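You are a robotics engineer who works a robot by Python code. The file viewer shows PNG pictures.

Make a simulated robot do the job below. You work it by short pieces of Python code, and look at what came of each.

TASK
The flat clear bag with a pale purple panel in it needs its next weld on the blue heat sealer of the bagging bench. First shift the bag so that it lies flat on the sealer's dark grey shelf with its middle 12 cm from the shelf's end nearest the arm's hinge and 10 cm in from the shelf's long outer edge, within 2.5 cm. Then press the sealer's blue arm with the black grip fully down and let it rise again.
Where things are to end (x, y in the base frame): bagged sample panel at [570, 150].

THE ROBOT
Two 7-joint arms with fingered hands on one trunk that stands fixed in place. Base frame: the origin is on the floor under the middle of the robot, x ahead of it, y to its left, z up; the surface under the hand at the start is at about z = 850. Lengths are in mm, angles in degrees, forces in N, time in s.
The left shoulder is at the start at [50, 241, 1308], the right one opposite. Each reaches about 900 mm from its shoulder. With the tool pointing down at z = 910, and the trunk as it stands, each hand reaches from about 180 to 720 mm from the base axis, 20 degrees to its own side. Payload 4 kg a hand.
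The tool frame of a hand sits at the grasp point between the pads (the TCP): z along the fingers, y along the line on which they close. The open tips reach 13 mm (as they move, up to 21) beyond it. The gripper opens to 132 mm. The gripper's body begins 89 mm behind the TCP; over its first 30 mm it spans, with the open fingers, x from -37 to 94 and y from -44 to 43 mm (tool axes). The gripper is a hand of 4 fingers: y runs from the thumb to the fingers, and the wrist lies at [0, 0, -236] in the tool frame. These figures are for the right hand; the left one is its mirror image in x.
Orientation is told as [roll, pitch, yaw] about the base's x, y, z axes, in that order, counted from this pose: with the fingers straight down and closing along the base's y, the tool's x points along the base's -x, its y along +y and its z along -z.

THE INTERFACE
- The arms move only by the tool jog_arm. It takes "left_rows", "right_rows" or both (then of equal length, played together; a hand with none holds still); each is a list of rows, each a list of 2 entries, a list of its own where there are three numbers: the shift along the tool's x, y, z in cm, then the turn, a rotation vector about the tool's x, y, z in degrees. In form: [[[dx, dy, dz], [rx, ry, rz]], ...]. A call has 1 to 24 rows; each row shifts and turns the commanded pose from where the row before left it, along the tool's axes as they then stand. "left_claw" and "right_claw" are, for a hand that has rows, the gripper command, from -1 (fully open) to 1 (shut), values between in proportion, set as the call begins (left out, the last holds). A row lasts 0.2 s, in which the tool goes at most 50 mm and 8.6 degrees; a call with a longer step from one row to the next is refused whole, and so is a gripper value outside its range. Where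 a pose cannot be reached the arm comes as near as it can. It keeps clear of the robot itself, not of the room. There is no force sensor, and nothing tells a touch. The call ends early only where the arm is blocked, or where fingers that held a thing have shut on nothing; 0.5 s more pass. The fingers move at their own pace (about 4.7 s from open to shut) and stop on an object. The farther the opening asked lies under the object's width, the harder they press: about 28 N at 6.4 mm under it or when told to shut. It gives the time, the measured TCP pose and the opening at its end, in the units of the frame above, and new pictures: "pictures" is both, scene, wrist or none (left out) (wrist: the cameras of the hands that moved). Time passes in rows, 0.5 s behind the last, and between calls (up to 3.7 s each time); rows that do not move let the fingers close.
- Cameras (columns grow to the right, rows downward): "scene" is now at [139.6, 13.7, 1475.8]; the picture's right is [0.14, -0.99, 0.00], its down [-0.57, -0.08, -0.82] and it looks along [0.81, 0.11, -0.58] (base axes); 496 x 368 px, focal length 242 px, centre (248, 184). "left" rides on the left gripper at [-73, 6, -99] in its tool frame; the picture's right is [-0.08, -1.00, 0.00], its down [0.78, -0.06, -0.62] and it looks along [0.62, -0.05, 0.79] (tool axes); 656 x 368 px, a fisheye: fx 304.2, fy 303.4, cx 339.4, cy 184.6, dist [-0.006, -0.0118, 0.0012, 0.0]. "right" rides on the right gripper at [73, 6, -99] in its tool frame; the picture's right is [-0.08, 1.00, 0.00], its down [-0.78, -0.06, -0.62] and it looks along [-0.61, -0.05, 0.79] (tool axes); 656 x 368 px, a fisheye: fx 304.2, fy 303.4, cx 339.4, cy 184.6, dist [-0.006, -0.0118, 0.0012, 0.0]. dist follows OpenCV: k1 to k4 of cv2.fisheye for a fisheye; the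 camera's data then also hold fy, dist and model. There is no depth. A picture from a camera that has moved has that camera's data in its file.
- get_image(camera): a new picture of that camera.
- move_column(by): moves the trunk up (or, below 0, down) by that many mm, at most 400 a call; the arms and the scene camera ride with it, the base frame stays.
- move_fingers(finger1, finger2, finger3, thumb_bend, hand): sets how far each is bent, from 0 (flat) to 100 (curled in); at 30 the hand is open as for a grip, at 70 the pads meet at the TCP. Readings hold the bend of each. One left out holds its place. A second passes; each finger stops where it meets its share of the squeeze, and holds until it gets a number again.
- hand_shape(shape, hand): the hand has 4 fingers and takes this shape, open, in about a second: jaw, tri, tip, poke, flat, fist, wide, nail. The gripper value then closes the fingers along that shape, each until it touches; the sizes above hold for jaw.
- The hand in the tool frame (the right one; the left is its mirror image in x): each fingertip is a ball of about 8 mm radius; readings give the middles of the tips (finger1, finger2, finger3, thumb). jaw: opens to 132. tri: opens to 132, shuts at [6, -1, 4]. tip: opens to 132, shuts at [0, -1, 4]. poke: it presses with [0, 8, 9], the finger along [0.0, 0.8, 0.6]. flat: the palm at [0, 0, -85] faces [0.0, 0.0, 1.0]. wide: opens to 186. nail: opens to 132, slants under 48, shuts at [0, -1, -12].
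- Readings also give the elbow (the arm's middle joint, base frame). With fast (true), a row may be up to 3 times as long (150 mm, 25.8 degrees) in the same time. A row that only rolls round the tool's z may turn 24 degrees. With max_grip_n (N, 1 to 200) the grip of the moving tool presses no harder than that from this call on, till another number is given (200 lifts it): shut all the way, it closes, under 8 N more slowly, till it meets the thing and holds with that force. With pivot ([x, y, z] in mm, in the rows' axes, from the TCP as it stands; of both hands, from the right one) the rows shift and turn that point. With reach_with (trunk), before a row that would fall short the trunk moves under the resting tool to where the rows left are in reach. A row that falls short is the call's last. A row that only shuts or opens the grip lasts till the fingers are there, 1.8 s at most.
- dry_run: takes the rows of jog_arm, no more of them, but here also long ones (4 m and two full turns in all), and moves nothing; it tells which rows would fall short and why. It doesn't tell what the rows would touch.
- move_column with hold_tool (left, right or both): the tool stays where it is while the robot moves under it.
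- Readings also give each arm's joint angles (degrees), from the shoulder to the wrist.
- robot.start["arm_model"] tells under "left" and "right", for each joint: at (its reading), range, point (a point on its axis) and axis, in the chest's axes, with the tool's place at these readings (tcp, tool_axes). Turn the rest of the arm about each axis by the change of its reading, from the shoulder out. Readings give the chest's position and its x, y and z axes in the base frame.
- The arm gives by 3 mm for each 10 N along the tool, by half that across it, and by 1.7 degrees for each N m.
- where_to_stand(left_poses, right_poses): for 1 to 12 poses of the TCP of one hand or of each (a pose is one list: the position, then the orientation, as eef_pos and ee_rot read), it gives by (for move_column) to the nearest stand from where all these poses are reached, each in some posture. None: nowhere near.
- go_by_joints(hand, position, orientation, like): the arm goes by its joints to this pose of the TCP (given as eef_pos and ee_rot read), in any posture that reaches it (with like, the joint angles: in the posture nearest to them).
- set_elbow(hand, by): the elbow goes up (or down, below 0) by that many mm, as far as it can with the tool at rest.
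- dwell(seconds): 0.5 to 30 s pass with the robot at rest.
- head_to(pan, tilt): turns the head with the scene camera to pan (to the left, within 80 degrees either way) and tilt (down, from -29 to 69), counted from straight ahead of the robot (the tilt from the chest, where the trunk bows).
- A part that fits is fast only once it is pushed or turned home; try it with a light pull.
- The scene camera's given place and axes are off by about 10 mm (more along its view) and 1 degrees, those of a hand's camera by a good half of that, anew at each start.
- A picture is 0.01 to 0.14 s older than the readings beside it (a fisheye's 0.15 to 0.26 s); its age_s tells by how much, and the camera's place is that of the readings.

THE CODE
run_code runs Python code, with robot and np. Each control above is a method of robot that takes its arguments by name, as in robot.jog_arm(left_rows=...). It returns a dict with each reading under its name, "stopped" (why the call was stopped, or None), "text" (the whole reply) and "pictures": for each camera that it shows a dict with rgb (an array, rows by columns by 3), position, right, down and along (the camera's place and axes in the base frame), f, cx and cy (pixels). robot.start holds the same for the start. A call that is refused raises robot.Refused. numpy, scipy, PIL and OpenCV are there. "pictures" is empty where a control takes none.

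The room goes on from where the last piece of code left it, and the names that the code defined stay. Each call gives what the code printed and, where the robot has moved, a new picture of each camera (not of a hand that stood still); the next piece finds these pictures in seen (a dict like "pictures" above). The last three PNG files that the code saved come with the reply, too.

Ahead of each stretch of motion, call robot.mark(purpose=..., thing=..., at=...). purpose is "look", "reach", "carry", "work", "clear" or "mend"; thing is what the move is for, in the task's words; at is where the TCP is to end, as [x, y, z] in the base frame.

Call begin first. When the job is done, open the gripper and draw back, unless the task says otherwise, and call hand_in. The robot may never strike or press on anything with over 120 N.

Request:
begin()

```text
The code runs in /workdir/runs/start0.
clock: 0.0
left_eef_pos: [468.4, 458.2, 1384.6]
left_ee_rot: [0.0, 0.0, 0.0]
left_width: 131.9
left_shape: jaw
left_bend: [30.0, 30.0, 30.0, 30.0]
left_fingertips: [[-22.5, 74.0, 5.8], [0.3, 73.8, 5.0], [23.5, 74.2, 4.5], [0.3, -76.0, 4.9]]
left_joint angles: [150.4, -4.2, -50.3, 73.6, 25.0, -89.3, 44.3]
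left_elbow: [238.0, 240.0, 1596.8]
right_eef_pos: [386.7, -48.8, 1477.5]
right_ee_rot: [-0.1, -0.1, -0.1]
right_width: 131.7
right_shape: jaw
right_bend: [30.0, 30.0, 30.0, 30.0]
right_fingertips: [[22.1, 73.6, 5.1], [0.0, 73.9, 4.9], [-22.5, 73.5, 4.9], [-0.3, -75.2, 4.7]]
right_joint angles: [157.7, 11.5, 61.6, 75.0, -25.7, -102.5, -36.9]
right_elbow: [193.6, -287.4, 1619.1]
trunk travel left (down, up): [-318.0, 33.0]
chest position: [29.2, 0.4, 1308.0]
chest axes: [[1.0, -0.0004, -0.0009], [0.0004, 1.0, 0.0], [0.0009, 0.0, 1.0]]
head pan, tilt: [7.9, 35.3]
at 0 s; pictures: scene, right, left
```

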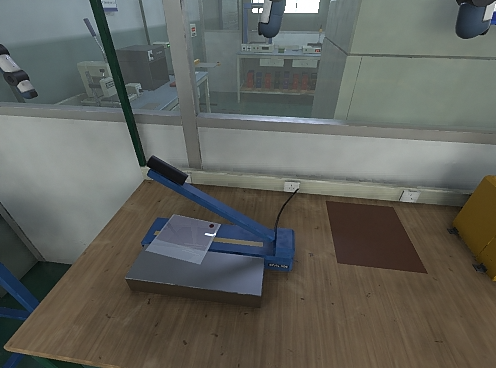

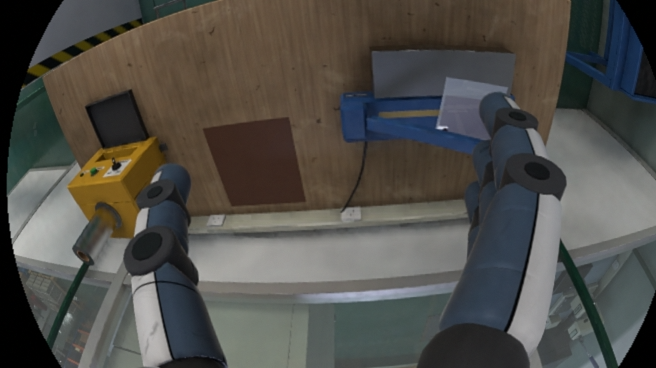

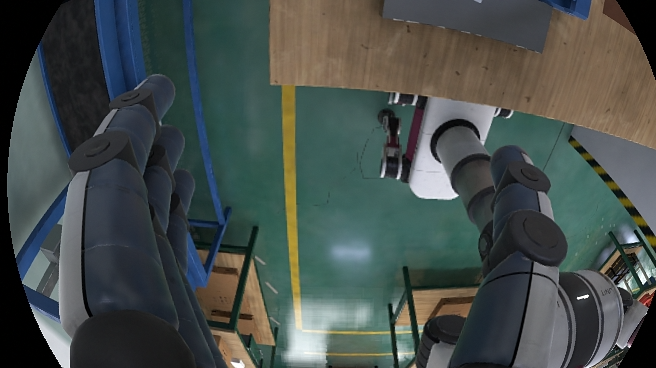

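```python
from PIL import Image
import cv2, json
s=robot.start
print(s.keys())
for k,v in s['pictures'].items():
    print(k,{a:b for a,b in v.items() if a!='rgb'})
print(s['arm_model'])
def up(img,box,f,name):
    x0,y0,x1,y1=box
    c=img[y0:y1,x0:x1]
    c=cv2.resize(c,None,fx=f,fy=f,interpolation=cv2.INTER_CUBIC)
    Image.fromarray(c).save(name)
P0=s['pictures']
up(P0['scene']['rgb'],(110,140,310,320),6,'a.png')
up(P0['right']['rgb'],(330,30,550,180),6,'b.png')
```

```text
dict_keys(['stopped', 'text', 'clock', 'left_eef_pos', 'left_ee_rot', 'left_width', 'left_shape', 'left_bend', 'left_fingertips', 'left_joint angles', 'left_elbow', 'right_eef_pos', 'right_ee_rot', 'right_width', 'right_shape', 'right_bend', 'right_fingertips', 'right_joint angles', 'right_elbow', 'trunk travel left (down, up)', 'chest position', 'chest axes', 'head pan, tilt', 'pictures', 'arm_model'])
scene {'position': array([ 139.6,   13.7, 1475.8]), 'right': array([ 0.1365, -0.9906,  0.    ]), 'down': array([-0.5721, -0.0788, -0.8164]), 'along': array([ 0.8088,  0.1114, -0.5775]), 'f': 242.2, 'cx': 248.0, 'cy': 184.0, 'age_s': 0.099}
right {'position': array([ 312.4,  -42.3, 1575.6]), 'right': array([ 7.980e-02,  9.968e-01, -2.000e-04]), 'down': array([ 0.7843, -0.0627,  0.6172]), 'along': array([ 0.6152, -0.0494, -0.7868]), 'f': 304.2, 'cx': 339.4, 'cy': 184.6, 'fy': 303.4, 'dist': array([-0.006 , -0.0118,  0.0012,  0.    ]), 'model': 'fisheye', 'age_s': 0.169}
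left {'position': array([ 541.2,  463. , 1483.7]), 'right': array([ 7.75e-02, -9.97e-01,  9.00e-04]), 'down': array([-0.7846, -0.0604,  0.6171]), 'along': array([-0.6152, -0.0485, -0.787 ]), 'f': 304.2, 'cx': 339.4, 'cy': 184.6, 'fy': 303.4, 'dist': array([-0.006 , -0.0118,  0.0012,  0.    ]), 'model': 'fisheye', 'age_s': 0.224}
{'left': {'at': [150.36, -4.21, -50.31, 73.56, 24.98, -89.31, 44.29], 'range': [[-66.0, 170.0], [-23.0, 147.0], [-147.0, 147.0], [2.0, 144.0], [-164.0, 164.0], [-115.0, 115.0], [-172.0, 172.0]], 'point': [[20.0, 170.2, 0.0], [20.0, 241.2, 0.0], [70.8, 233.6, 89.3], [207.0, 239.3, 289.4], [287.2, 303.1, 315.9], [437.7, 457.2, 313.6], [437.8, 457.2, 258.6]], 'axis': [[0.0, -1.0, 0.0], [-0.8692, 0.0, 0.4945], [-0.4931, 0.0734, -0.8668], [-0.6456, 0.6369, 0.4213], [-0.6988, -0.7153, 0.0105], [0.7153, -0.6988, 0.0011], [-0.0019, -0.0003, 1.0]], 'slides': [False, False, False, False, False, False, False], 'tcp': [438.2, 457.2, 77.3], 'tool_axes': [[-1.0, 0.0008, -0.0019], [0.0008, 1.0, 0.0003], [0.0019, 0.0003, -1.0]]}, 'right': {'at': [157.68, 11.52, 61.58, 74.99, -25.65, -102.51, -36.88], 'range': [[-66.0, 170.0], [-23.0, 147.0], [-147.0, 147.0], [2.0, 144.0], [-164.0, 164.0], [-115.0, 115.0], [-172.0, 172.0]], 'point': [[20.0, -170.2, 0.0], [20.0, -241.2, 0.0], [58.3, -261.8, 93.3], [163.1, -283.5, 310.5], [229.5, -217.1, 359.3], [355.7, -48.9, 406.1], [355.8, -48.9, 351.1]], 'axis': [[0.0, -1.0, 0.0], [0.9251, 0.0, -0.3798], [0.3721, -0.1997, 0.9065], [-0.7775, 0.4664, 0.4219], [0.5861, 0.7806, 0.2171], [0.7996, -0.6005, 0.0007], [0.0009, 0.0001, -1.0]], 'slides': [False, False, False, False, False, False, False], 'tcp': [356.0, -48.9, 169.8], 'tool_axes': [[-1.0, 0.0005, -0.0009], [0.0005, 1.0, 0.0001], [0.0009, 0.0001, -1.0]]}}
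at 0 s; pictures: a.png, b.png
```

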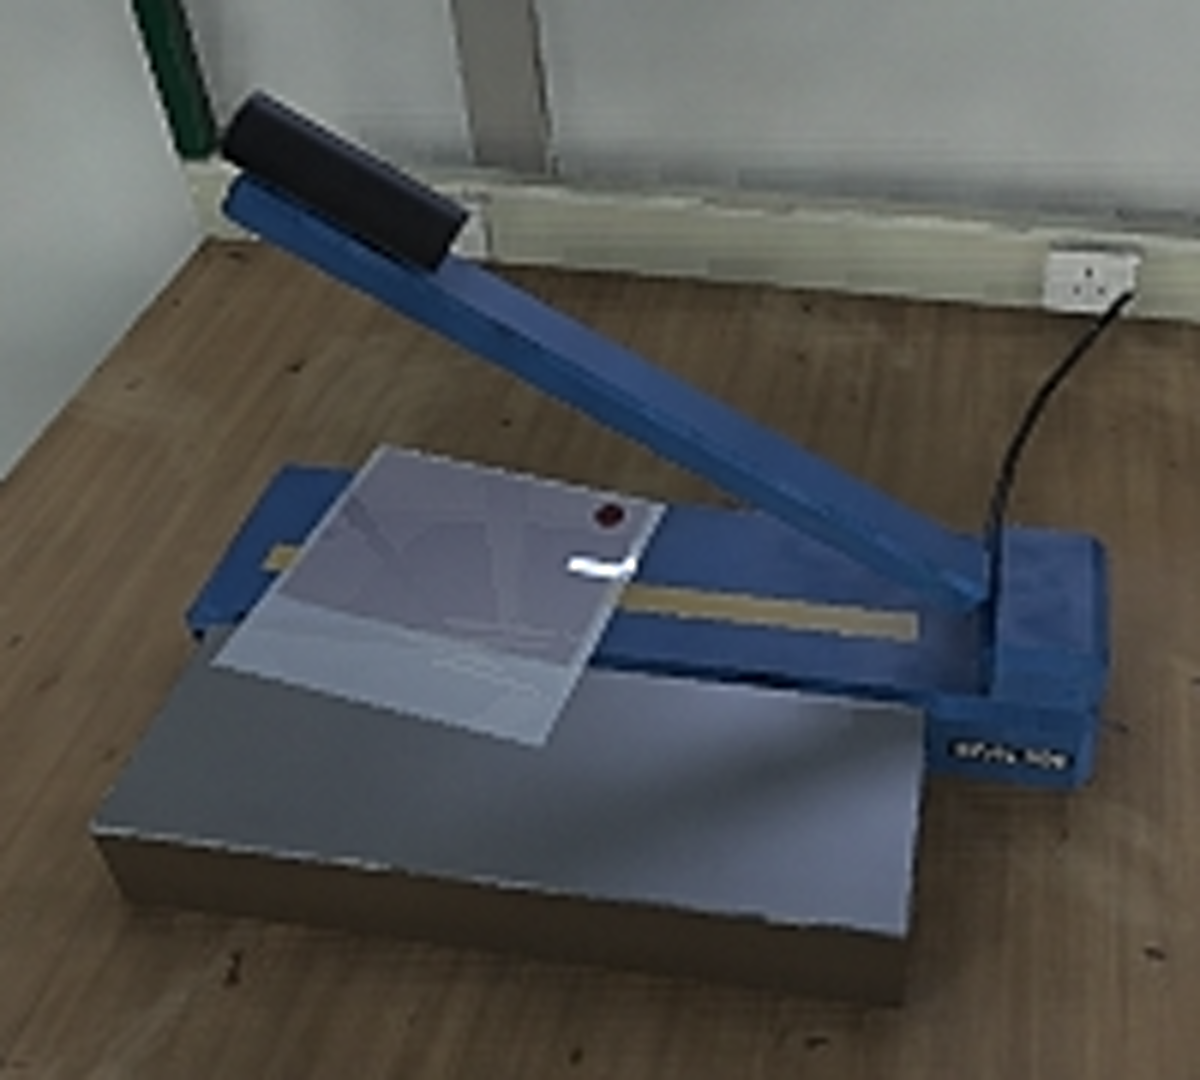

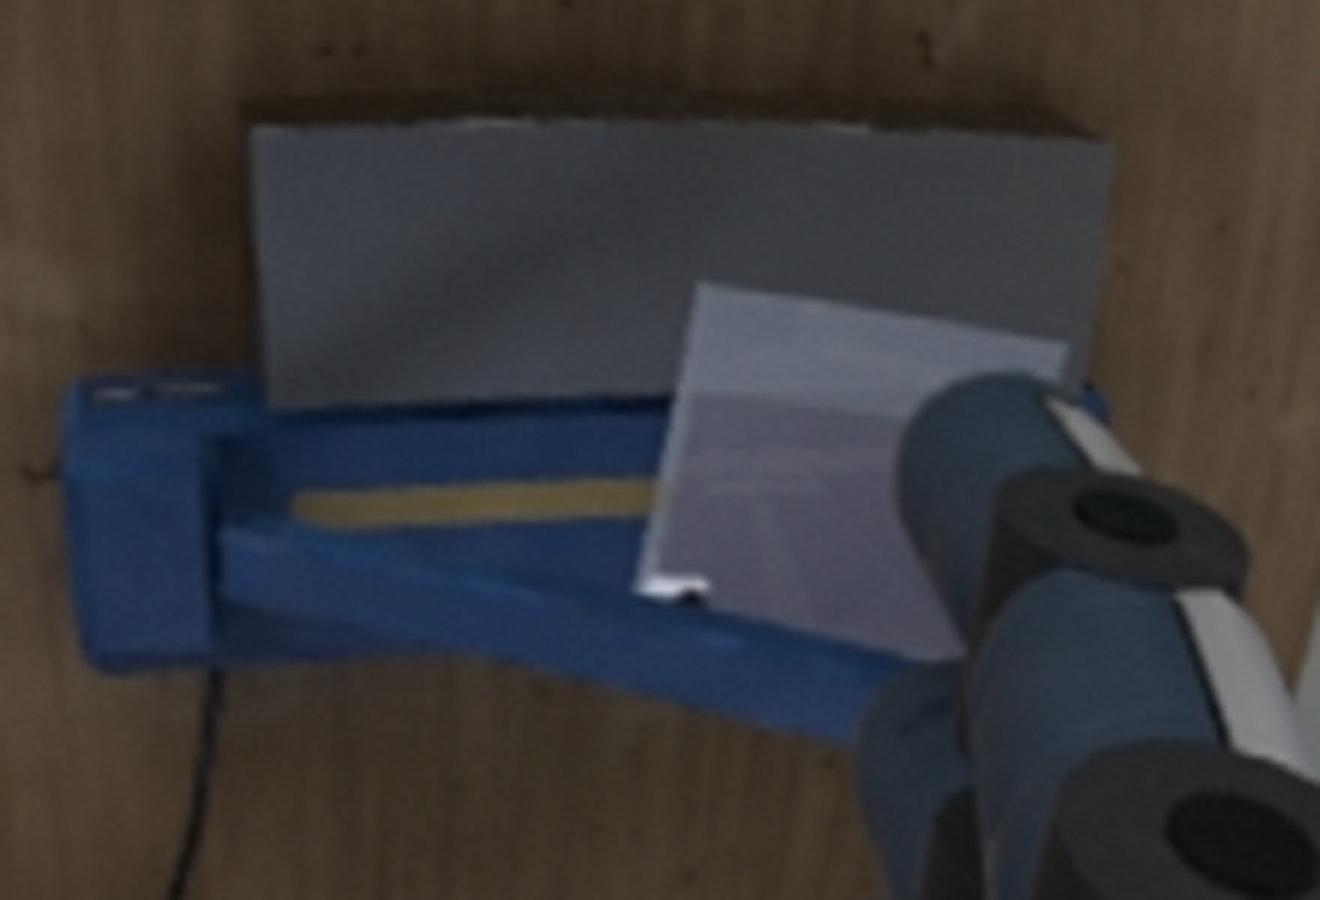

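```python
def ray(c,u,v):
    # u,v: continuous coords, pixel centre = index
    if c.get('model')=='fisheye':
        x=(u-c['cx'])/c['f']; y=(v-c['cy'])/c['fy']
        td=np.hypot(x,y); t=td; k=c['dist']
        for i in range(20):
            t=td/(1+k[0]*t**2+k[1]*t**4+k[2]*t**6+k[3]*t**8)
        d=np.array([x/td*np.sin(t),y/td*np.sin(t),np.cos(t)])
    else:
        d=np.array([(u-c['cx'])/c['f'],(v-c['cy'])/c['f'],1.]);d/=np.linalg.norm(d)
    w=d[0]*np.array(c['right'])+d[1]*np.array(c['down'])+d[2]*np.array(c['along'])
    return np.array(c['position'],float),w/np.linalg.norm(w)
def proj(c,p):
    q=np.array(p,float)-np.array(c['position'])
    x,y,z=q@c['right'],q@c['down'],q@c['along']
    if c.get('model')=='fisheye':
        r=np.hypot(x,y);t=np.arctan2(r,z);k=c['dist']
        td=t*(1+k[0]*t**2+k[1]*t**4+k[2]*t**6+k[3]*t**8)
        return np.array([c['cx']+c['f']*td*x/r,c['cy']+c['fy']*td*y/r])
    return np.array([c['cx']+c['f']*x/z,c['cy']+c['f']*y/z])
def onz(c,u,v,z):
    o,d=ray(c,u,v);return o+d*(z-o[2])/d[2]
def tri(rs):
    A=np.zeros((3,3));b=np.zeros(3)
    for o,d in rs:
        M=np.eye(3)-np.outer(d,d);A+=M;b+=M@o
    p=np.linalg.solve(A,b)
    return p,[np.linalg.norm(np.cross(p-o,d)) for o,d in rs]
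np.set_printoptions(precision=1,suppress=True)
S=lambda u,v:(110+u/6-.5,140+v/6-.5)
R=lambda u,v:(330+u/6-.5,30+v/6-.5)
pairs={'shelfNL':((92,828),(1113,143)),'shelfNR':((908,936),(250,127)),'shelfFR':((925,708),(270,410)),'bagNR':((545,745),(698,282)),'bagNL':((211,663),(1067,345)),'dot':((609,515),(690,598)),'stripNR':((918,641),(293,492)),'shelfNRbot':((900,1005),(243,100))}
for k,(a,b) in pairs.items():
    print(k,*tri([ray(P0['scene'],*S(*a)),ray(P0['right'],*R(*b))]))
up(P0['left']['rgb'],(360,0,620,120),5,'a.png')
for z in (900,910,920):
    print(z)
    for k,a in {'NL':(92,828),'NR':(908,936),'FR':(925,708),'FL':(207,630),'bNL':(211,663),'bNR':(545,745),'bFR':(666,506),'bFL':(385,446)}.items():
        print(k,onz(P0['scene'],*S(*a),z))
```

```text
shelfNL [462.6 372.5 917.6] [np.float64(5.700188849141462), np.float64(5.700188849141303)]
shelfNR [470.1  21.3 903.1] [np.float64(6.1035789331135195), np.float64(6.103578933113511)]
shelfFR [587.6  24.6 899.7] [np.float64(5.569955363579704), np.float64(5.569955363579704)]
bagNR [531.8 193.5 914.7] [np.float64(5.869730862236282), np.float64(5.869730862236105)]
bagNL [553.3 364.4 916.9] [np.float64(6.309898645327184), np.float64(6.3098986453272365)]
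dot [668.  198.7 924.7] [np.float64(6.246721866069059), np.float64(6.246721866068923)]
stripNR [619.9  31.6 909.1] [np.float64(5.108631074042272), np.float64(5.108631074042222)]
shelfNRbot [472.1  23.6 844.6] [np.float64(5.688908602623154), np.float64(5.688908602623169)]
900
NL [474.1 390.9 900. ]
NR [473.4  27.4 900. ]
FR [588.9  30.  900. ]
FL [587.1 394.7 900. ]
bNL [567.6 382.6 900. ]
bNR [543.7 204.6 900. ]
bFR [705.2 184.3 900. ]
bFL [731.  358.2 900. ]
910
NL [468.3 384.3 910. ]
NR [467.6  27.1 910. ]
FR [581.1  29.8 910. ]
FL [579.3 388.1 910. ]
bNL [560.2 376.2 910. ]
bNR [536.7 201.2 910. ]
bFR [695.4 181.4 910. ]
bFL [720.7 352.2 910. ]
920
NL [462.5 377.8 920. ]
NR [461.8  26.9 920. ]
FR [573.3  29.5 920. ]
FL [571.5 381.5 920. ]
bNL [552.8 369.8 920. ]
bNR [529.7 197.9 920. ]
bFR [685.6 178.4 920. ]
bFL [710.5 346.3 920. ]
at 0 s; pictures: a.png
```

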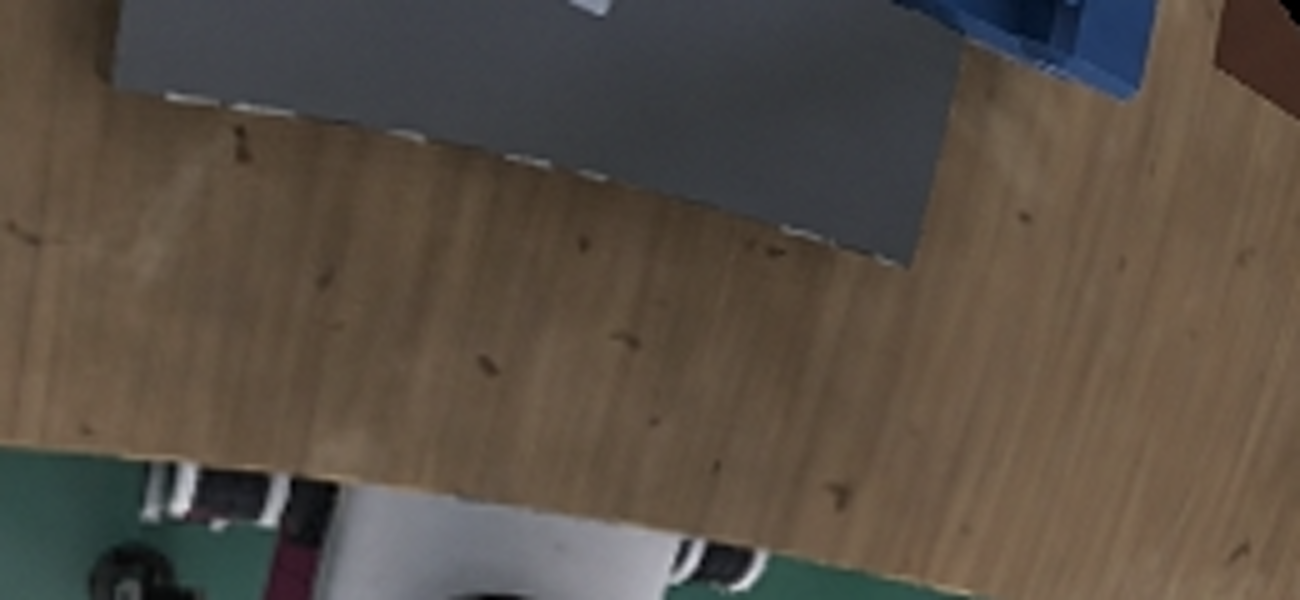

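```python
def avg(cam,n=8):
    ims=[robot.get_image(camera=cam)['pictures'][cam] for i in range(n)]
    c=dict(ims[-1]); c['rgb']=np.mean([i['rgb'].astype(float) for i in ims],0).round().astype(np.uint8)
    return c
A0={k:avg(k) for k in ('scene','left','right')}
def gam(im,g=0.7): return (255*(im/255.)**g).astype(np.uint8)
up(gam(A0['scene']['rgb']),(0,130,496,368),3,'a.png')
up(gam(A0['right']['rgb']),(180,0,600,240),3.5,'b.png')
up(gam(A0['left']['rgb']),(250,0,656,160),3.5,'c.png')
print(robot.get_image(camera='scene')['text'])
```

```text
taken
at 0 s; pictures: a.png, b.png, c.png
```

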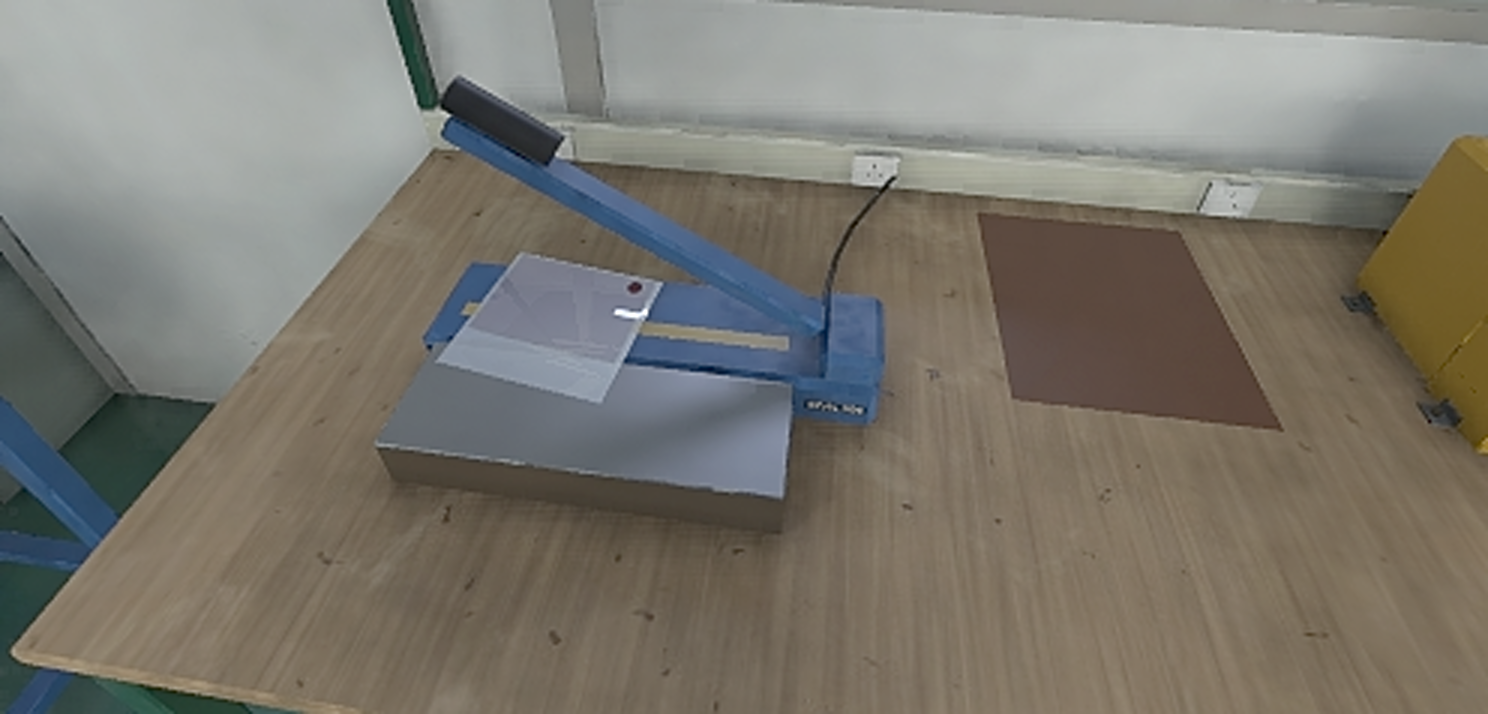

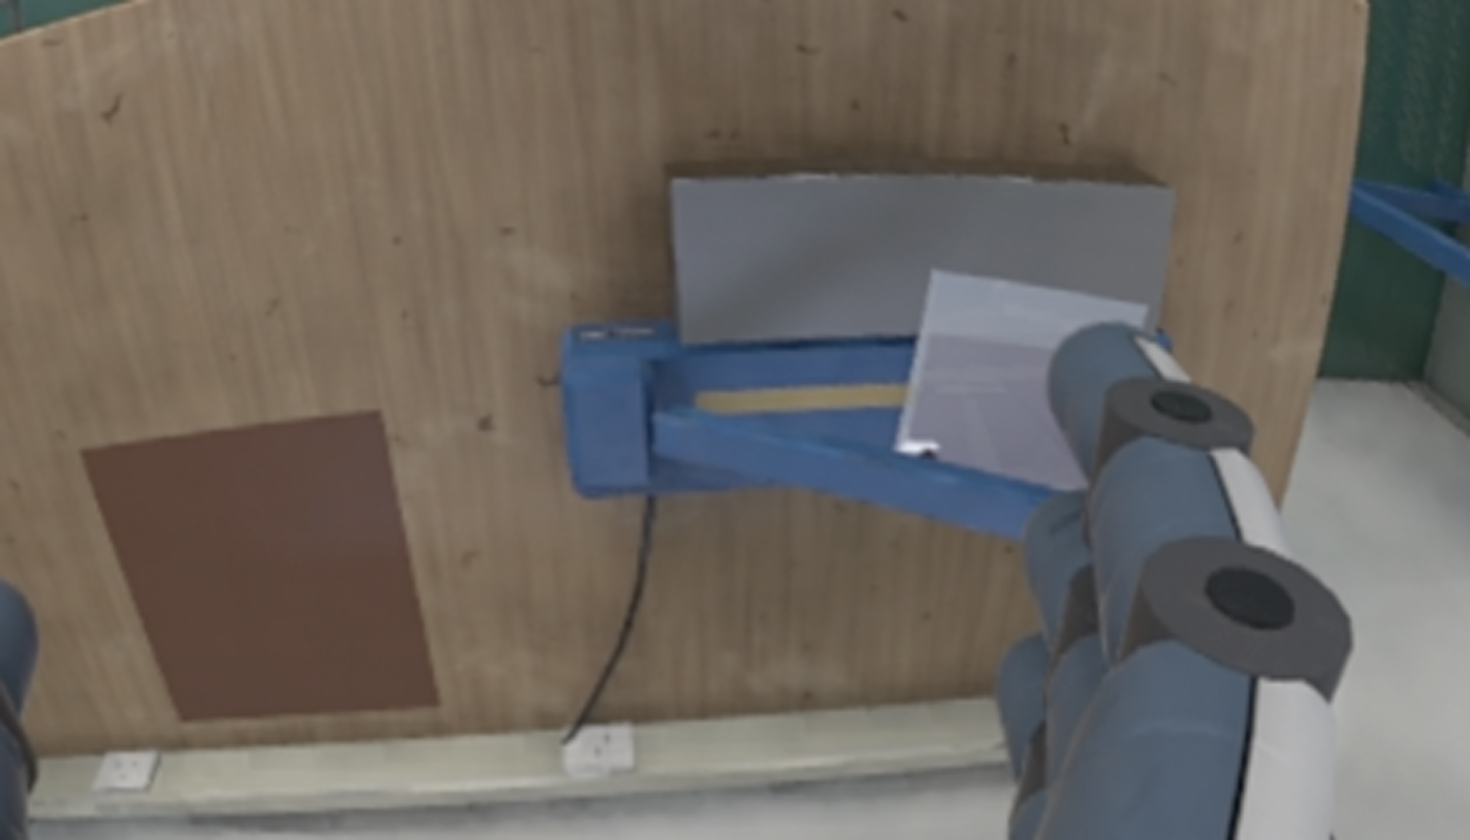

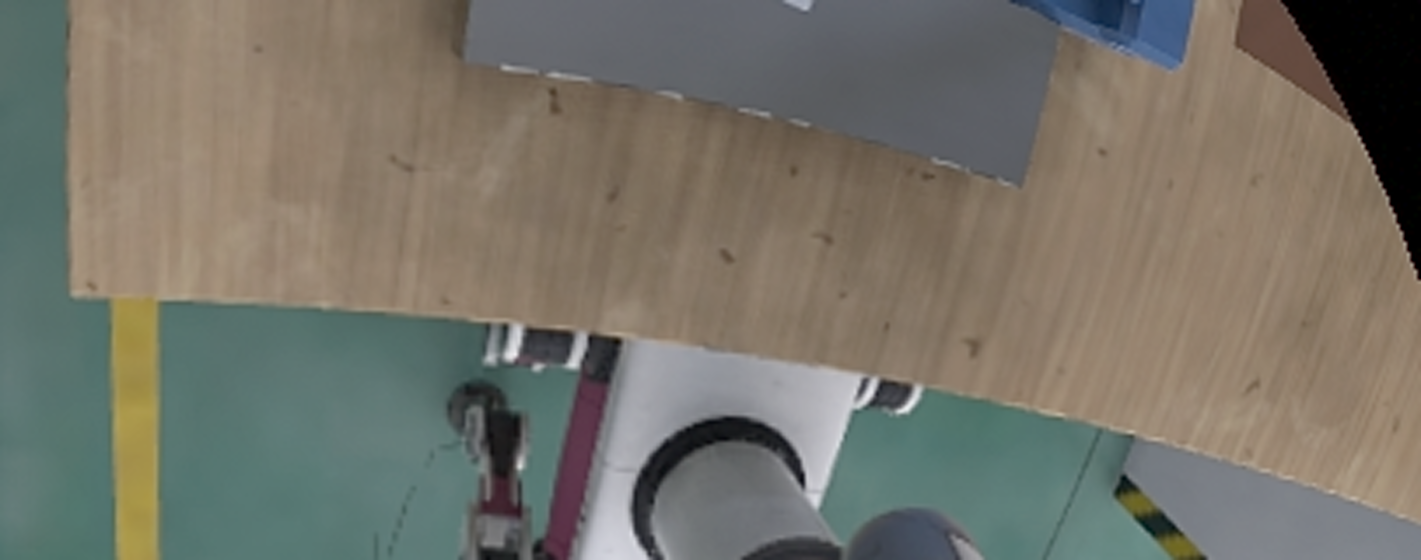

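```python
from scipy.optimize import least_squares
from scipy.spatial.transform import Rotation as Rot
def cv_(o,f): return lambda u,v:(o[0]+u/f-.5,o[1]+v/f-.5)
cs,cr,cl=cv_((0,130),3),cv_((180,0),3.5),cv_((250,0),3.5)
raw={'k1':((446,514),(1065,133),(554,101)),'k2':((618,557),(855,105),(794,171)),'k3':((555,637),(900,15),(727,256)),
'k4':((647,616),(805,48),(825,239)),'k5':((738,551),(714,134),(928,176)),'k6':((907,507),(507,231),(1102,152)),'k7':((998,521),(397,240),(1170,185)),
'k8':((469,583),(1011,61),(612,194)),'kmNL':((1012,398),(381,409),(1236,46)),'kmNR':((1283,430),(82,451),None),'kmFL':((978,213),(440,704),None),'kmFR':((1181,231),(181,721),None),
'sNL':((375,443),(1173,187),(465,62)),'sNR':((785,497),(671,179),(1022,187)),'sFR':((793,383),(682,343),(1059,26)),'bNR':((602,402),(932,269),(808,11)),'bNL':((435,361),(1148,306),None)}
views={'s0':('scene',A0['scene']),'r0':('right',A0['right']),'l0':('left',A0['left'])}
obs=[]
for k,(a,b,c) in raw.items():
    if a: obs.append((k,'s0',cs(*a)))
    if b: obs.append((k,'r0',cr(*b)))
    if c: obs.append((k,'l0',cl(*c)))
def corr(c,e):
    M=np.array([c['right'],c['down'],c['along']]).T
    M2=M@Rot.from_rotvec(np.radians(e[3:6])).as_matrix()
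    d=dict(c);d['position']=np.array(c['position'])+M@e[:3];d['right'],d['down'],d['along']=M2.T
    return d
cams=['scene','right','left']
def BA(obs,views,verbose=True):
    names=sorted({o[0] for o in obs})
    X0=[]
    for n in names:
        rs=[ray(views[v][1],*uv) for k,v,uv in obs if k==n]
        X0.append(tri(rs)[0])
    def f(x):
        E={c:x[6*i:6*i+6] for i,c in enumerate(cams)}
        zt,zs=x[18:20]; X=dict(zip(names,x[20:].reshape(-1,3)))
        V={v:corr(c,E[k]) for v,(k,c) in views.items()}
        r=[]
        for k,v,uv in obs: r+=list((proj(V[v],X[k])-uv)/0.5)
        r+=list(E['scene']/np.array([6,6,10,.7,.7,.7]))+list(E['right']/np.array([4,4,5,.4,.4,.4]))+list(E['left']/np.array([4,4,5,.4,.4,.4]))
        r.append((zt-850)/3)
        for n in names:
            if n[0]=='k': r.append((X[n][2]-zt)/0.7)
            if n[0]=='s': r.append((X[n][2]-zs)/0.5)
        return np.array(r)
    sol=least_squares(f,np.r_[np.zeros(18),850,905,np.ravel(X0)])
    x=sol.x
    E={c:x[6*i:6*i+6] for i,c in enumerate(cams)}; X=dict(zip(names,x[20:].reshape(-1,3)))
    if verbose:
        print('cost',sol.cost,len(sol.fun)-len(x),'zt,zs',x[18:20])
        for c in cams: print(c,np.array2string(E[c],precision=2))
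        for n in names: print(n,X[n])
        rr=sol.fun[:2*len(obs)].reshape(-1,2)*.5
        print([(o[0],o[1],r.round(1).tolist()) for o,r in zip(obs,rr) if np.hypot(*r)>0.9])
    return E,X
E,X=BA(obs,views)
```

```text
cost 13.108277087942744 57 zt,zs [848.4 907. ]
scene [ 5.36 -5.78  6.6  -0.35  0.02 -0.29]
right [ 3.31  1.94 -1.44 -0.32 -0.    0.49]
left [ 0.88  2.76  4.5  -0.59 -0.19 -0.16]
bNL [565.7 371.3 907.2]
bNR [541.4 196.  908.4]
k1 [451.4 317.1 848.4]
k2 [436.8 155.7 848.5]
k3 [371.  187.8 848.4]
k4 [396.  121.1 848.3]
k5 [456.6  56.6 848.4]
k6 [516.9 -88.7 848.2]
k7 [ 514.9 -167.1  848.3]
k8 [399.2 271.5 848.4]
kmFL [ 946.9 -200.1  848.4]
kmFR [ 948.1 -459.6  848.4]
kmNL [ 647.2 -200.   848.7]
kmNR [ 648.6 -457.8  848.4]
sFR [588.6  23.1 907.1]
sNL [473.9 380.1 906.9]
sNR [475.5  20.7 906.9]
[]
at 0 s; pictures: none, as the robot has not moved
```

```python
Cs,Cr,Cl=[corr(A0[k],E[k]) for k in cams]
up(gam(A0['scene']['rgb']),(135,145,305,280),8,'a.png')
up(gam(A0['right']['rgb']),(335,70,505,165),8,'b.png')
for k,a in {'bNL':(211,663),'bNR':(545,745),'bFR':(666,506),'bFL':(385,446),'stripNR':(918,641),'stripFR':(918,614),'stripNL':(262,568),'stripFL':(277,545),'baseFL':(285,466),'baseNL':(188,618)}.items():
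    print(k,onz(Cs,*S(*a),909))
for k,(a,b) in pairs.items():
    print(k,*tri([ray(Cs,*S(*a)),ray(Cr,*R(*b))]))
```

```text
bNL [563.8 368.9 909. ]
bNR [541.6 194.9 909. ]
bFR [699.2 175.3 909. ]
bFL [723. 345. 909.]
stripNR [626.2  30.8 909. ]
stripFR [643.3  32.4 909. ]
stripNL [625.3 372.3 909. ]
stripFL [641.7 371.8 909. ]
baseFL [699.2 394.2 909. ]
baseNL [588.5 393.8 909. ]
shelfNL [473.6 379.4 907.5] [np.float64(1.1794535980490208), np.float64(1.1794535980490808)]
shelfNR [473.7  20.7 909.1] [np.float64(0.2856032177680303), np.float64(0.2856032177680063)]
shelfFR [592.9  24.  901.1] [np.float64(0.08248743679487518), np.float64(0.08248743679482842)]
bagNR [539.8 194.5 911.7] [np.float64(0.43109328728404644), np.float64(0.4310932872841753)]
bagNL [566.5 371.7 905.4] [np.float64(0.4465801800718356), np.float64(0.446580180071744)]
dot [680.5 201.2 917. ] [np.float64(0.27834382171253036), np.float64(0.27834382171240307)]
stripNR [626.1  31.1 909.2] [np.float64(0.2697805681540674), np.float64(0.2697805681540343)]
shelfNRbot [476.1  23.1 850. ] [np.float64(0.45246241677114446), np.float64(0.4524624167711722)]
at 0 s; pictures: a.png, b.png
```

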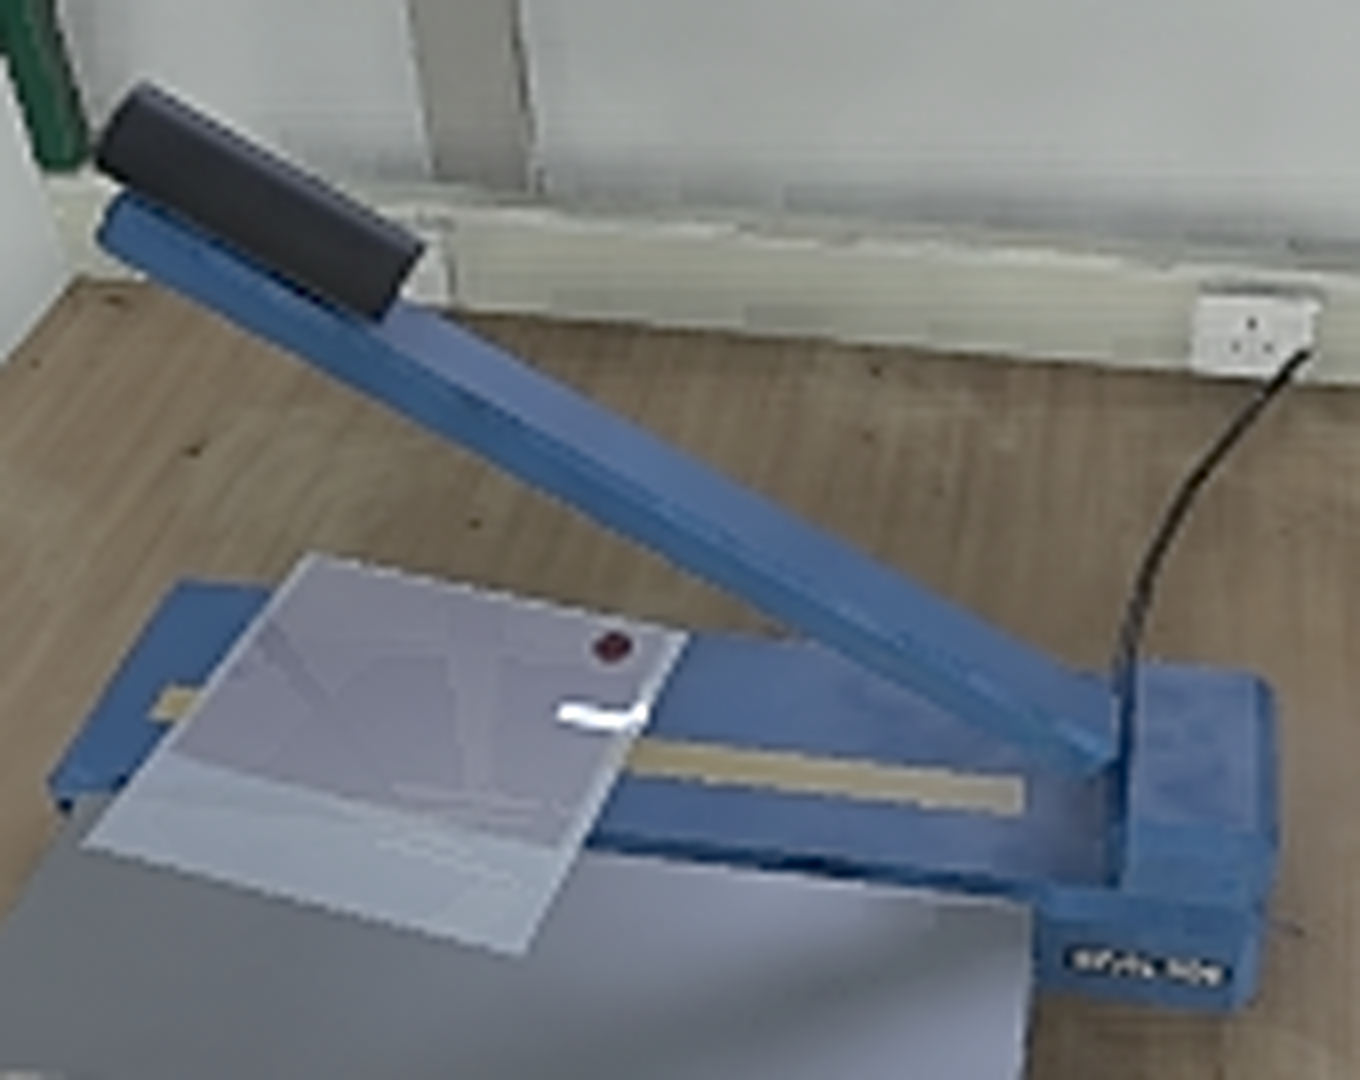

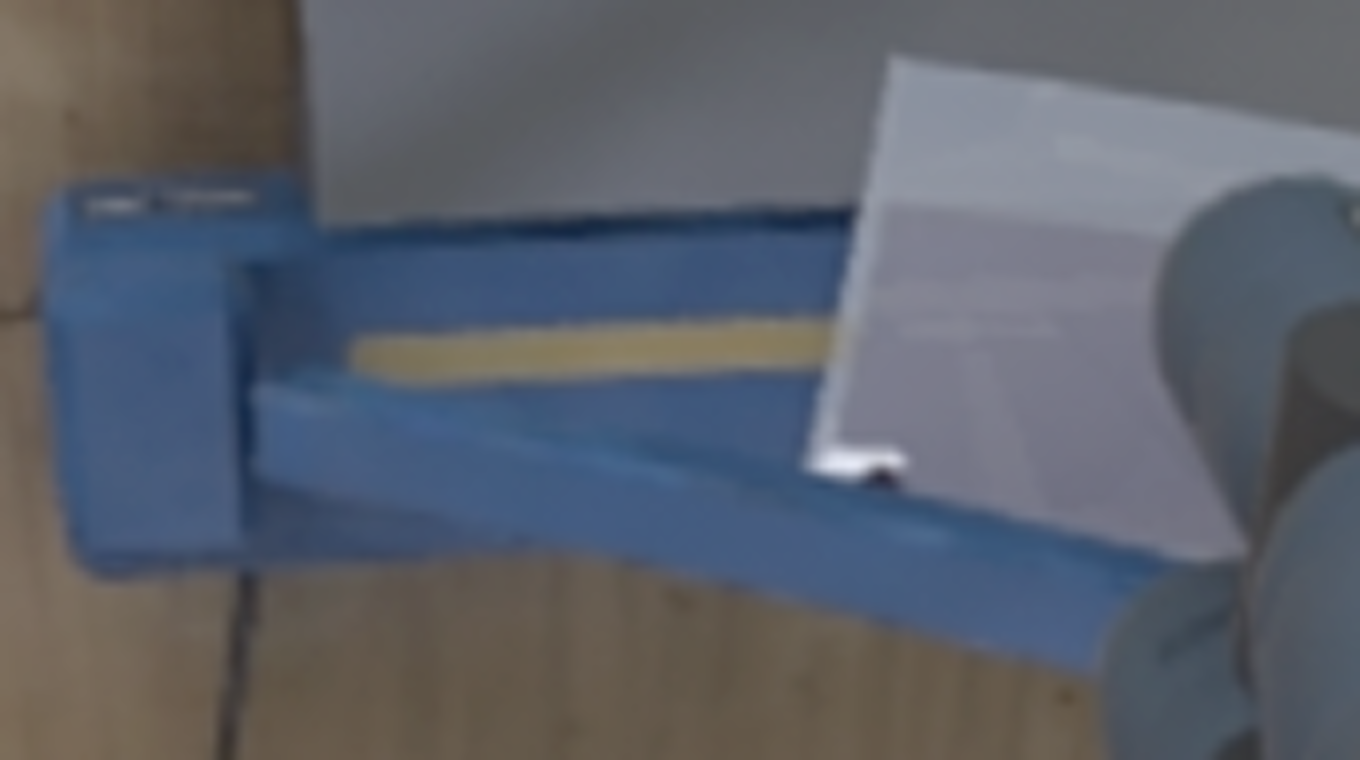

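```python
s8,r8=cv_((135,145),8),cv_((335,70),8)
def plane(c,a,b):
    o,d1=ray(c,*a);_,d2=ray(c,*b);n=np.cross(d1,d2);return o,n/np.linalg.norm(n)
def hit(c,uv,pl):
    o,d=ray(c,*uv);return o+d*((pl[0]-o)@pl[1])/(d@pl[1])
# far top edge
pl=plane(Cr,r8(258,478),r8(1095,675))
for uv in ((430,305),(1080,672)): print('far top',hit(Cs,s8(*uv),pl))
pl=plane(Cr,r8(330,368),r8(1195,562))
for uv in ((100,250),(1085,778)): print('near bottom',hit(Cs,s8(*uv),pl))
def onx(c,uv,x): return hit(c,uv,(np.array([x,0,0.]),np.array([1.,0,0])))
for x in (635,645):
    print(x)
    for k,uv in {'grip end':(118,122),'grip start':(404,282),'grip top end':(145,82),'grip top start':(427,245),'grip bot end':(92,160),'arm end':(115,215),'arm start':(1115,730),'housing top':(1200,745)}.items(): print(k,onx(Cs,s8(*uv),x))
for k,a,b in (('housNLtop',(1128,815),(225,320)),('housFLtop',(1140,665),(243,570)),('housNLbot',(1120,888),(245,262))):
    print(k,*tri([ray(Cs,*s8(*a)),ray(Cr,*r8(*b))]))
```

```text
far top [ 648.2  238.8 1103.3]
far top [650.2  14.7 961.5]
near bottom [ 622.5  334.6 1133. ]
near bottom [616.5   9.6 943.6]
635
grip end [ 635.   324.7 1173.6]
grip start [ 635.   240.2 1121.6]
grip top end [ 635.   312.3 1188.6]
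grip top start [ 635.   230.3 1136.8]
grip bot end [ 635.   337.1 1158.7]
arm end [ 635.   334.5 1138.3]
arm start [635.    0.4 949.7]
housing top [635.  -30.3 946.7]
645
grip end [ 645.   331.2 1167.3]
grip start [ 645.   244.9 1114.2]
grip top end [ 645.   318.5 1182.7]
grip top start [ 645.   234.8 1129.8]
grip bot end [ 645.   343.9 1152.2]
arm end [ 645.   341.1 1131.4]
arm start [645.    0.2 938.9]
housing top [645.  -31.1 935.8]
housNLtop [603.6  -7.1 941.5] [np.float64(0.8063032158579886), np.float64(0.8063032158579578)]
housFLtop [700.5  -6.7 917.8] [np.float64(1.527546066221889), np.float64(1.527546066221893)]
housNLbot [597.8  -2.8 911. ] [np.float64(3.3489933402230343), np.float64(3.3489933402230356)]
at 0 s; pictures: none, as the robot has not moved
```

```python
from scipy.spatial.transform import Slerp
R0=np.diag([-1.,1,-1])
def rpy2R(a): return Rot.from_euler('xyz',a,degrees=True).as_matrix()@R0
def R2rpy(Rm): return Rot.from_matrix(Rm@R0.T).as_euler('xyz',degrees=True)
def rows_of(p,Rm,poses):
    rows=[]
    for q,Q in poses:
        rows.append([(Rm.T@(q-p)/10).tolist(),Rot.from_matrix(Rm.T@Q).as_rotvec(degrees=True).tolist()]);p,Rm=q,Q
    return rows
def slerp(A,B,t): return A@Rot.from_rotvec(Rot.from_matrix(A.T@B).as_rotvec()*t).as_matrix()
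def ease(n): 
    t=np.arange(1,n+1)/n; return t*t*(3-2*t)
def dragR(th,f3,ang,tilt=35):
    u=np.array(f3,float)-th;u/=np.linalg.norm(u)
    z=np.array([0,0,1.]);z-=u*(u@z);z/=np.linalg.norm(z)
    T=np.array([np.cross(u,z),u,z]).T
    return rpy2R([0,-tilt,ang])@T.T
cmd=[np.array(s['left_eef_pos']),rpy2R(s['left_ee_rot'])]
th,f3=np.array([0,-52,11.]),np.array([23,50,12.])
Rd=dragR(th,f3,-7.3)
M0=np.array([584.4,277.1,917.])
pc=M0-Rd@((th+f3)/2); ph=pc+[-25,0,55]
print(R2rpy(Rd),pc,ph)
poses=[(cmd[0]+(ph-cmd[0])*t,slerp(cmd[1],Rd,min(1,t*1.15))) for t in ease(15)]
rows=rows_of(*cmd,poses)
print(max(np.linalg.norm(r[0]) for r in rows),max(np.linalg.norm(r[1]) for r in rows))
Re=dragR(th,f3,0); pe=np.array([525,144,917.])-Re@((th+f3)/2)
more=[(pc,Rd),(pe,Re),(pe+[-10,30,80],Re),(np.array([540,280,1220.]),rpy2R([0,-20,0])),(np.array([634,280,1190.]),rpy2R([15,0,0])),(np.array([634,350,975.]),rpy2R([0,0,0]))]
print(robot.dry_run(left_rows=rows_of(*cmd,poses+more))['text'])
```

```text
[  9.3 -33.9 -22.7] [586.9 275.1 933. ] [561.9 275.1 988. ]
4.460987509012954 4.6022568846493535
every row is in reach
left fingertips at the last pose, as now bent (base frame): [[658.0, 423.0, 970.0], [635.0, 423.0, 970.0], [612.0, 423.0, 970.0], [634.0, 273.0, 971.0]]
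at 0 s; pictures: scene
```

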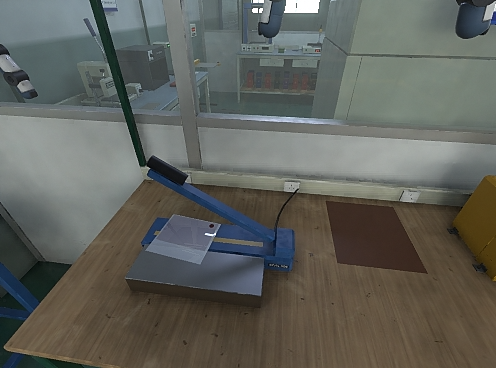

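```python
g=np.array([[x,y,z] for x in np.linspace(-94,40,12) for y in np.linspace(-44,44,7) for z in (-89,-105,-125)]+[[45*np.cos(a),45*np.sin(a),z] for a in np.arange(0,6.3,.5) for z in np.arange(-280,-120,20)])
def clear(p,Rm):
    W=p+g@Rm.T
    a=np.radians(31);d=W-[634,10,943]
    l=d[:,1]*np.cos(a)+d[:,2]*np.sin(a);h=-d[:,1]*np.sin(a)+d[:,2]*np.cos(a)
    e=np.c_[np.maximum(abs(d[:,0])-19,0),np.maximum(np.maximum(l-395,-l),0),np.maximum(np.maximum(h-58,-h-3),0)]
    return np.linalg.norm(e,axis=1).min()
Rd=dragR(th,f3,-7.3,38)
pc=M0-Rd@((th+f3)/2); ph=pc+[-35,0,45]
Re=dragR(th,f3,0,38); pe=np.array([525,144,917.])-Re@((th+f3)/2)
def bez(P,t):
    P=[np.array(p,float) for p in P]
    while len(P)>1: P=[a+(b-a)*t for a,b in zip(P,P[1:])]
    return P[0]
poses=[(bez([cmd[0],[480,340,1130],ph],t),slerp(cmd[1],Rd,min(1,t*1.15))) for t in ease(16)]
print([round(clear(*p)) for p in poses])
print([round(clear(ph+(pc-ph)*t,Rd)) for t in np.linspace(0,1,6)])
print([round(clear(pc+(pe-pc)*t,slerp(Rd,Re,t))) for t in np.linspace(0,1,6)])
rows=rows_of(*cmd,poses)
print(max(np.linalg.norm(r[0]) for r in rows),max(np.linalg.norm(r[1]) for r in rows))
print(robot.dry_run(left_rows=rows)['text'])
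```

```text
[293, 277, 254, 226, 194, 161, 131, 104, 80, 64, 57, 55, 49, 42, 38, 36]
[36, 30, 27, 26, 25, 25]
[25, 25, 28, 38, 51, 63]
4.357310958683208 4.578612790779637
every row is in reach
left fingertips at the last pose, as now bent (base frame): [[593.0, 337.0, 999.0], [576.0, 344.0, 985.0], [559.0, 351.0, 971.0], [532.0, 202.0, 964.0]]
at 0 s; pictures: scene
```

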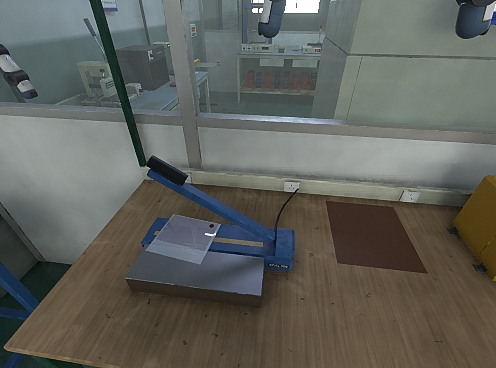

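```python
def go(poses,**kw):
    global cmd
    r=robot.jog_arm(left_rows=rows_of(*cmd,poses),**kw)
    cmd=[np.array(poses[-1][0],float),poses[-1][1]]
    print('stopped',r['stopped'],'cmd',cmd[0],R2rpy(cmd[1]))
    for k in ('clock','left_eef_pos','left_ee_rot','left_width','left_bend','left_fingertips','left_joint angles','left_elbow','chest position'): print(k,r[k])
    print('tips',np.array(r['left_eef_pos'])+np.array(r['left_fingertips'])@rpy2R(r['left_ee_rot']).T)
    return r
robot.mark(purpose='reach',thing='flat clear bag with the pale purple panel',at=pc.round().tolist())
r=go(poses,left_claw=-0.3)
```

```text
stopped None cmd [551.1 275.2 978.1] [ 10.3 -36.8 -23.2]
clock 3.6
left_eef_pos [550.8, 275.1, 976.4]
left_ee_rot [10.5, -36.7, -23.3]
left_width 83.9
left_bend [44.0, 44.0, 44.0, 45.0]
left_fingertips [[-23.1, 51.2, 5.7], [-1.0, 50.8, 5.5], [23.5, 50.8, 6.3], [0.6, -51.4, 3.7]]
left_joint angles [118.5, 41.4, 23.0, 119.2, 24.1, 36.3, 8.5]
left_elbow [294.2, 459.0, 1409.7]
chest position [29.3, 0.4, 1307.8]
tips [[586.1 315.8 993.2]
 [569.6 322.5 980.1]
 [552.  330.2 964.8]
 [537.8 226.4 965.6]]
at 4 s; pictures: scene, left
```

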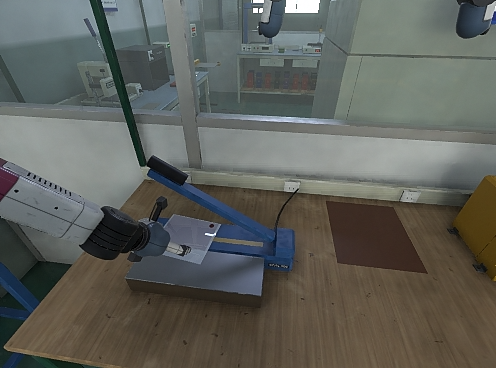

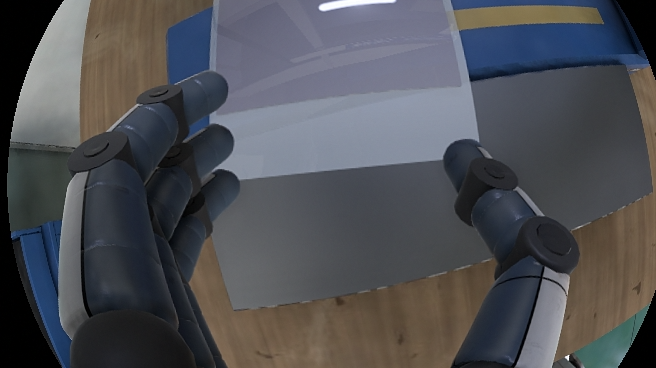

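```python
A1={k:avg(k,5) for k in ('scene','left','right')}
print({a:b for a,b in A1['left'].items() if a!='rgb'})
up(gam(A1['left']['rgb']),(140,0,656,368),3,'a.png')
up(gam(A1['scene']['rgb']),(80,145,305,310),6,'b.png')
up(gam(A1['right']['rgb']),(335,20,600,165),5,'c.png')
```

```text
{'position': array([ 545.8,  261.9, 1099.3]), 'right': array([-0.2, -1. , -0.1]), 'down': array([-1. ,  0.2,  0. ]), 'along': array([ 0. ,  0.1, -1. ]), 'f': 304.2, 'cx': 339.4, 'cy': 184.6, 'fy': 303.4, 'dist': array([-0., -0.,  0.,  0.]), 'model': 'fisheye', 'age_s': 0.203}
at 4 s; pictures: a.png, b.png, c.png
```

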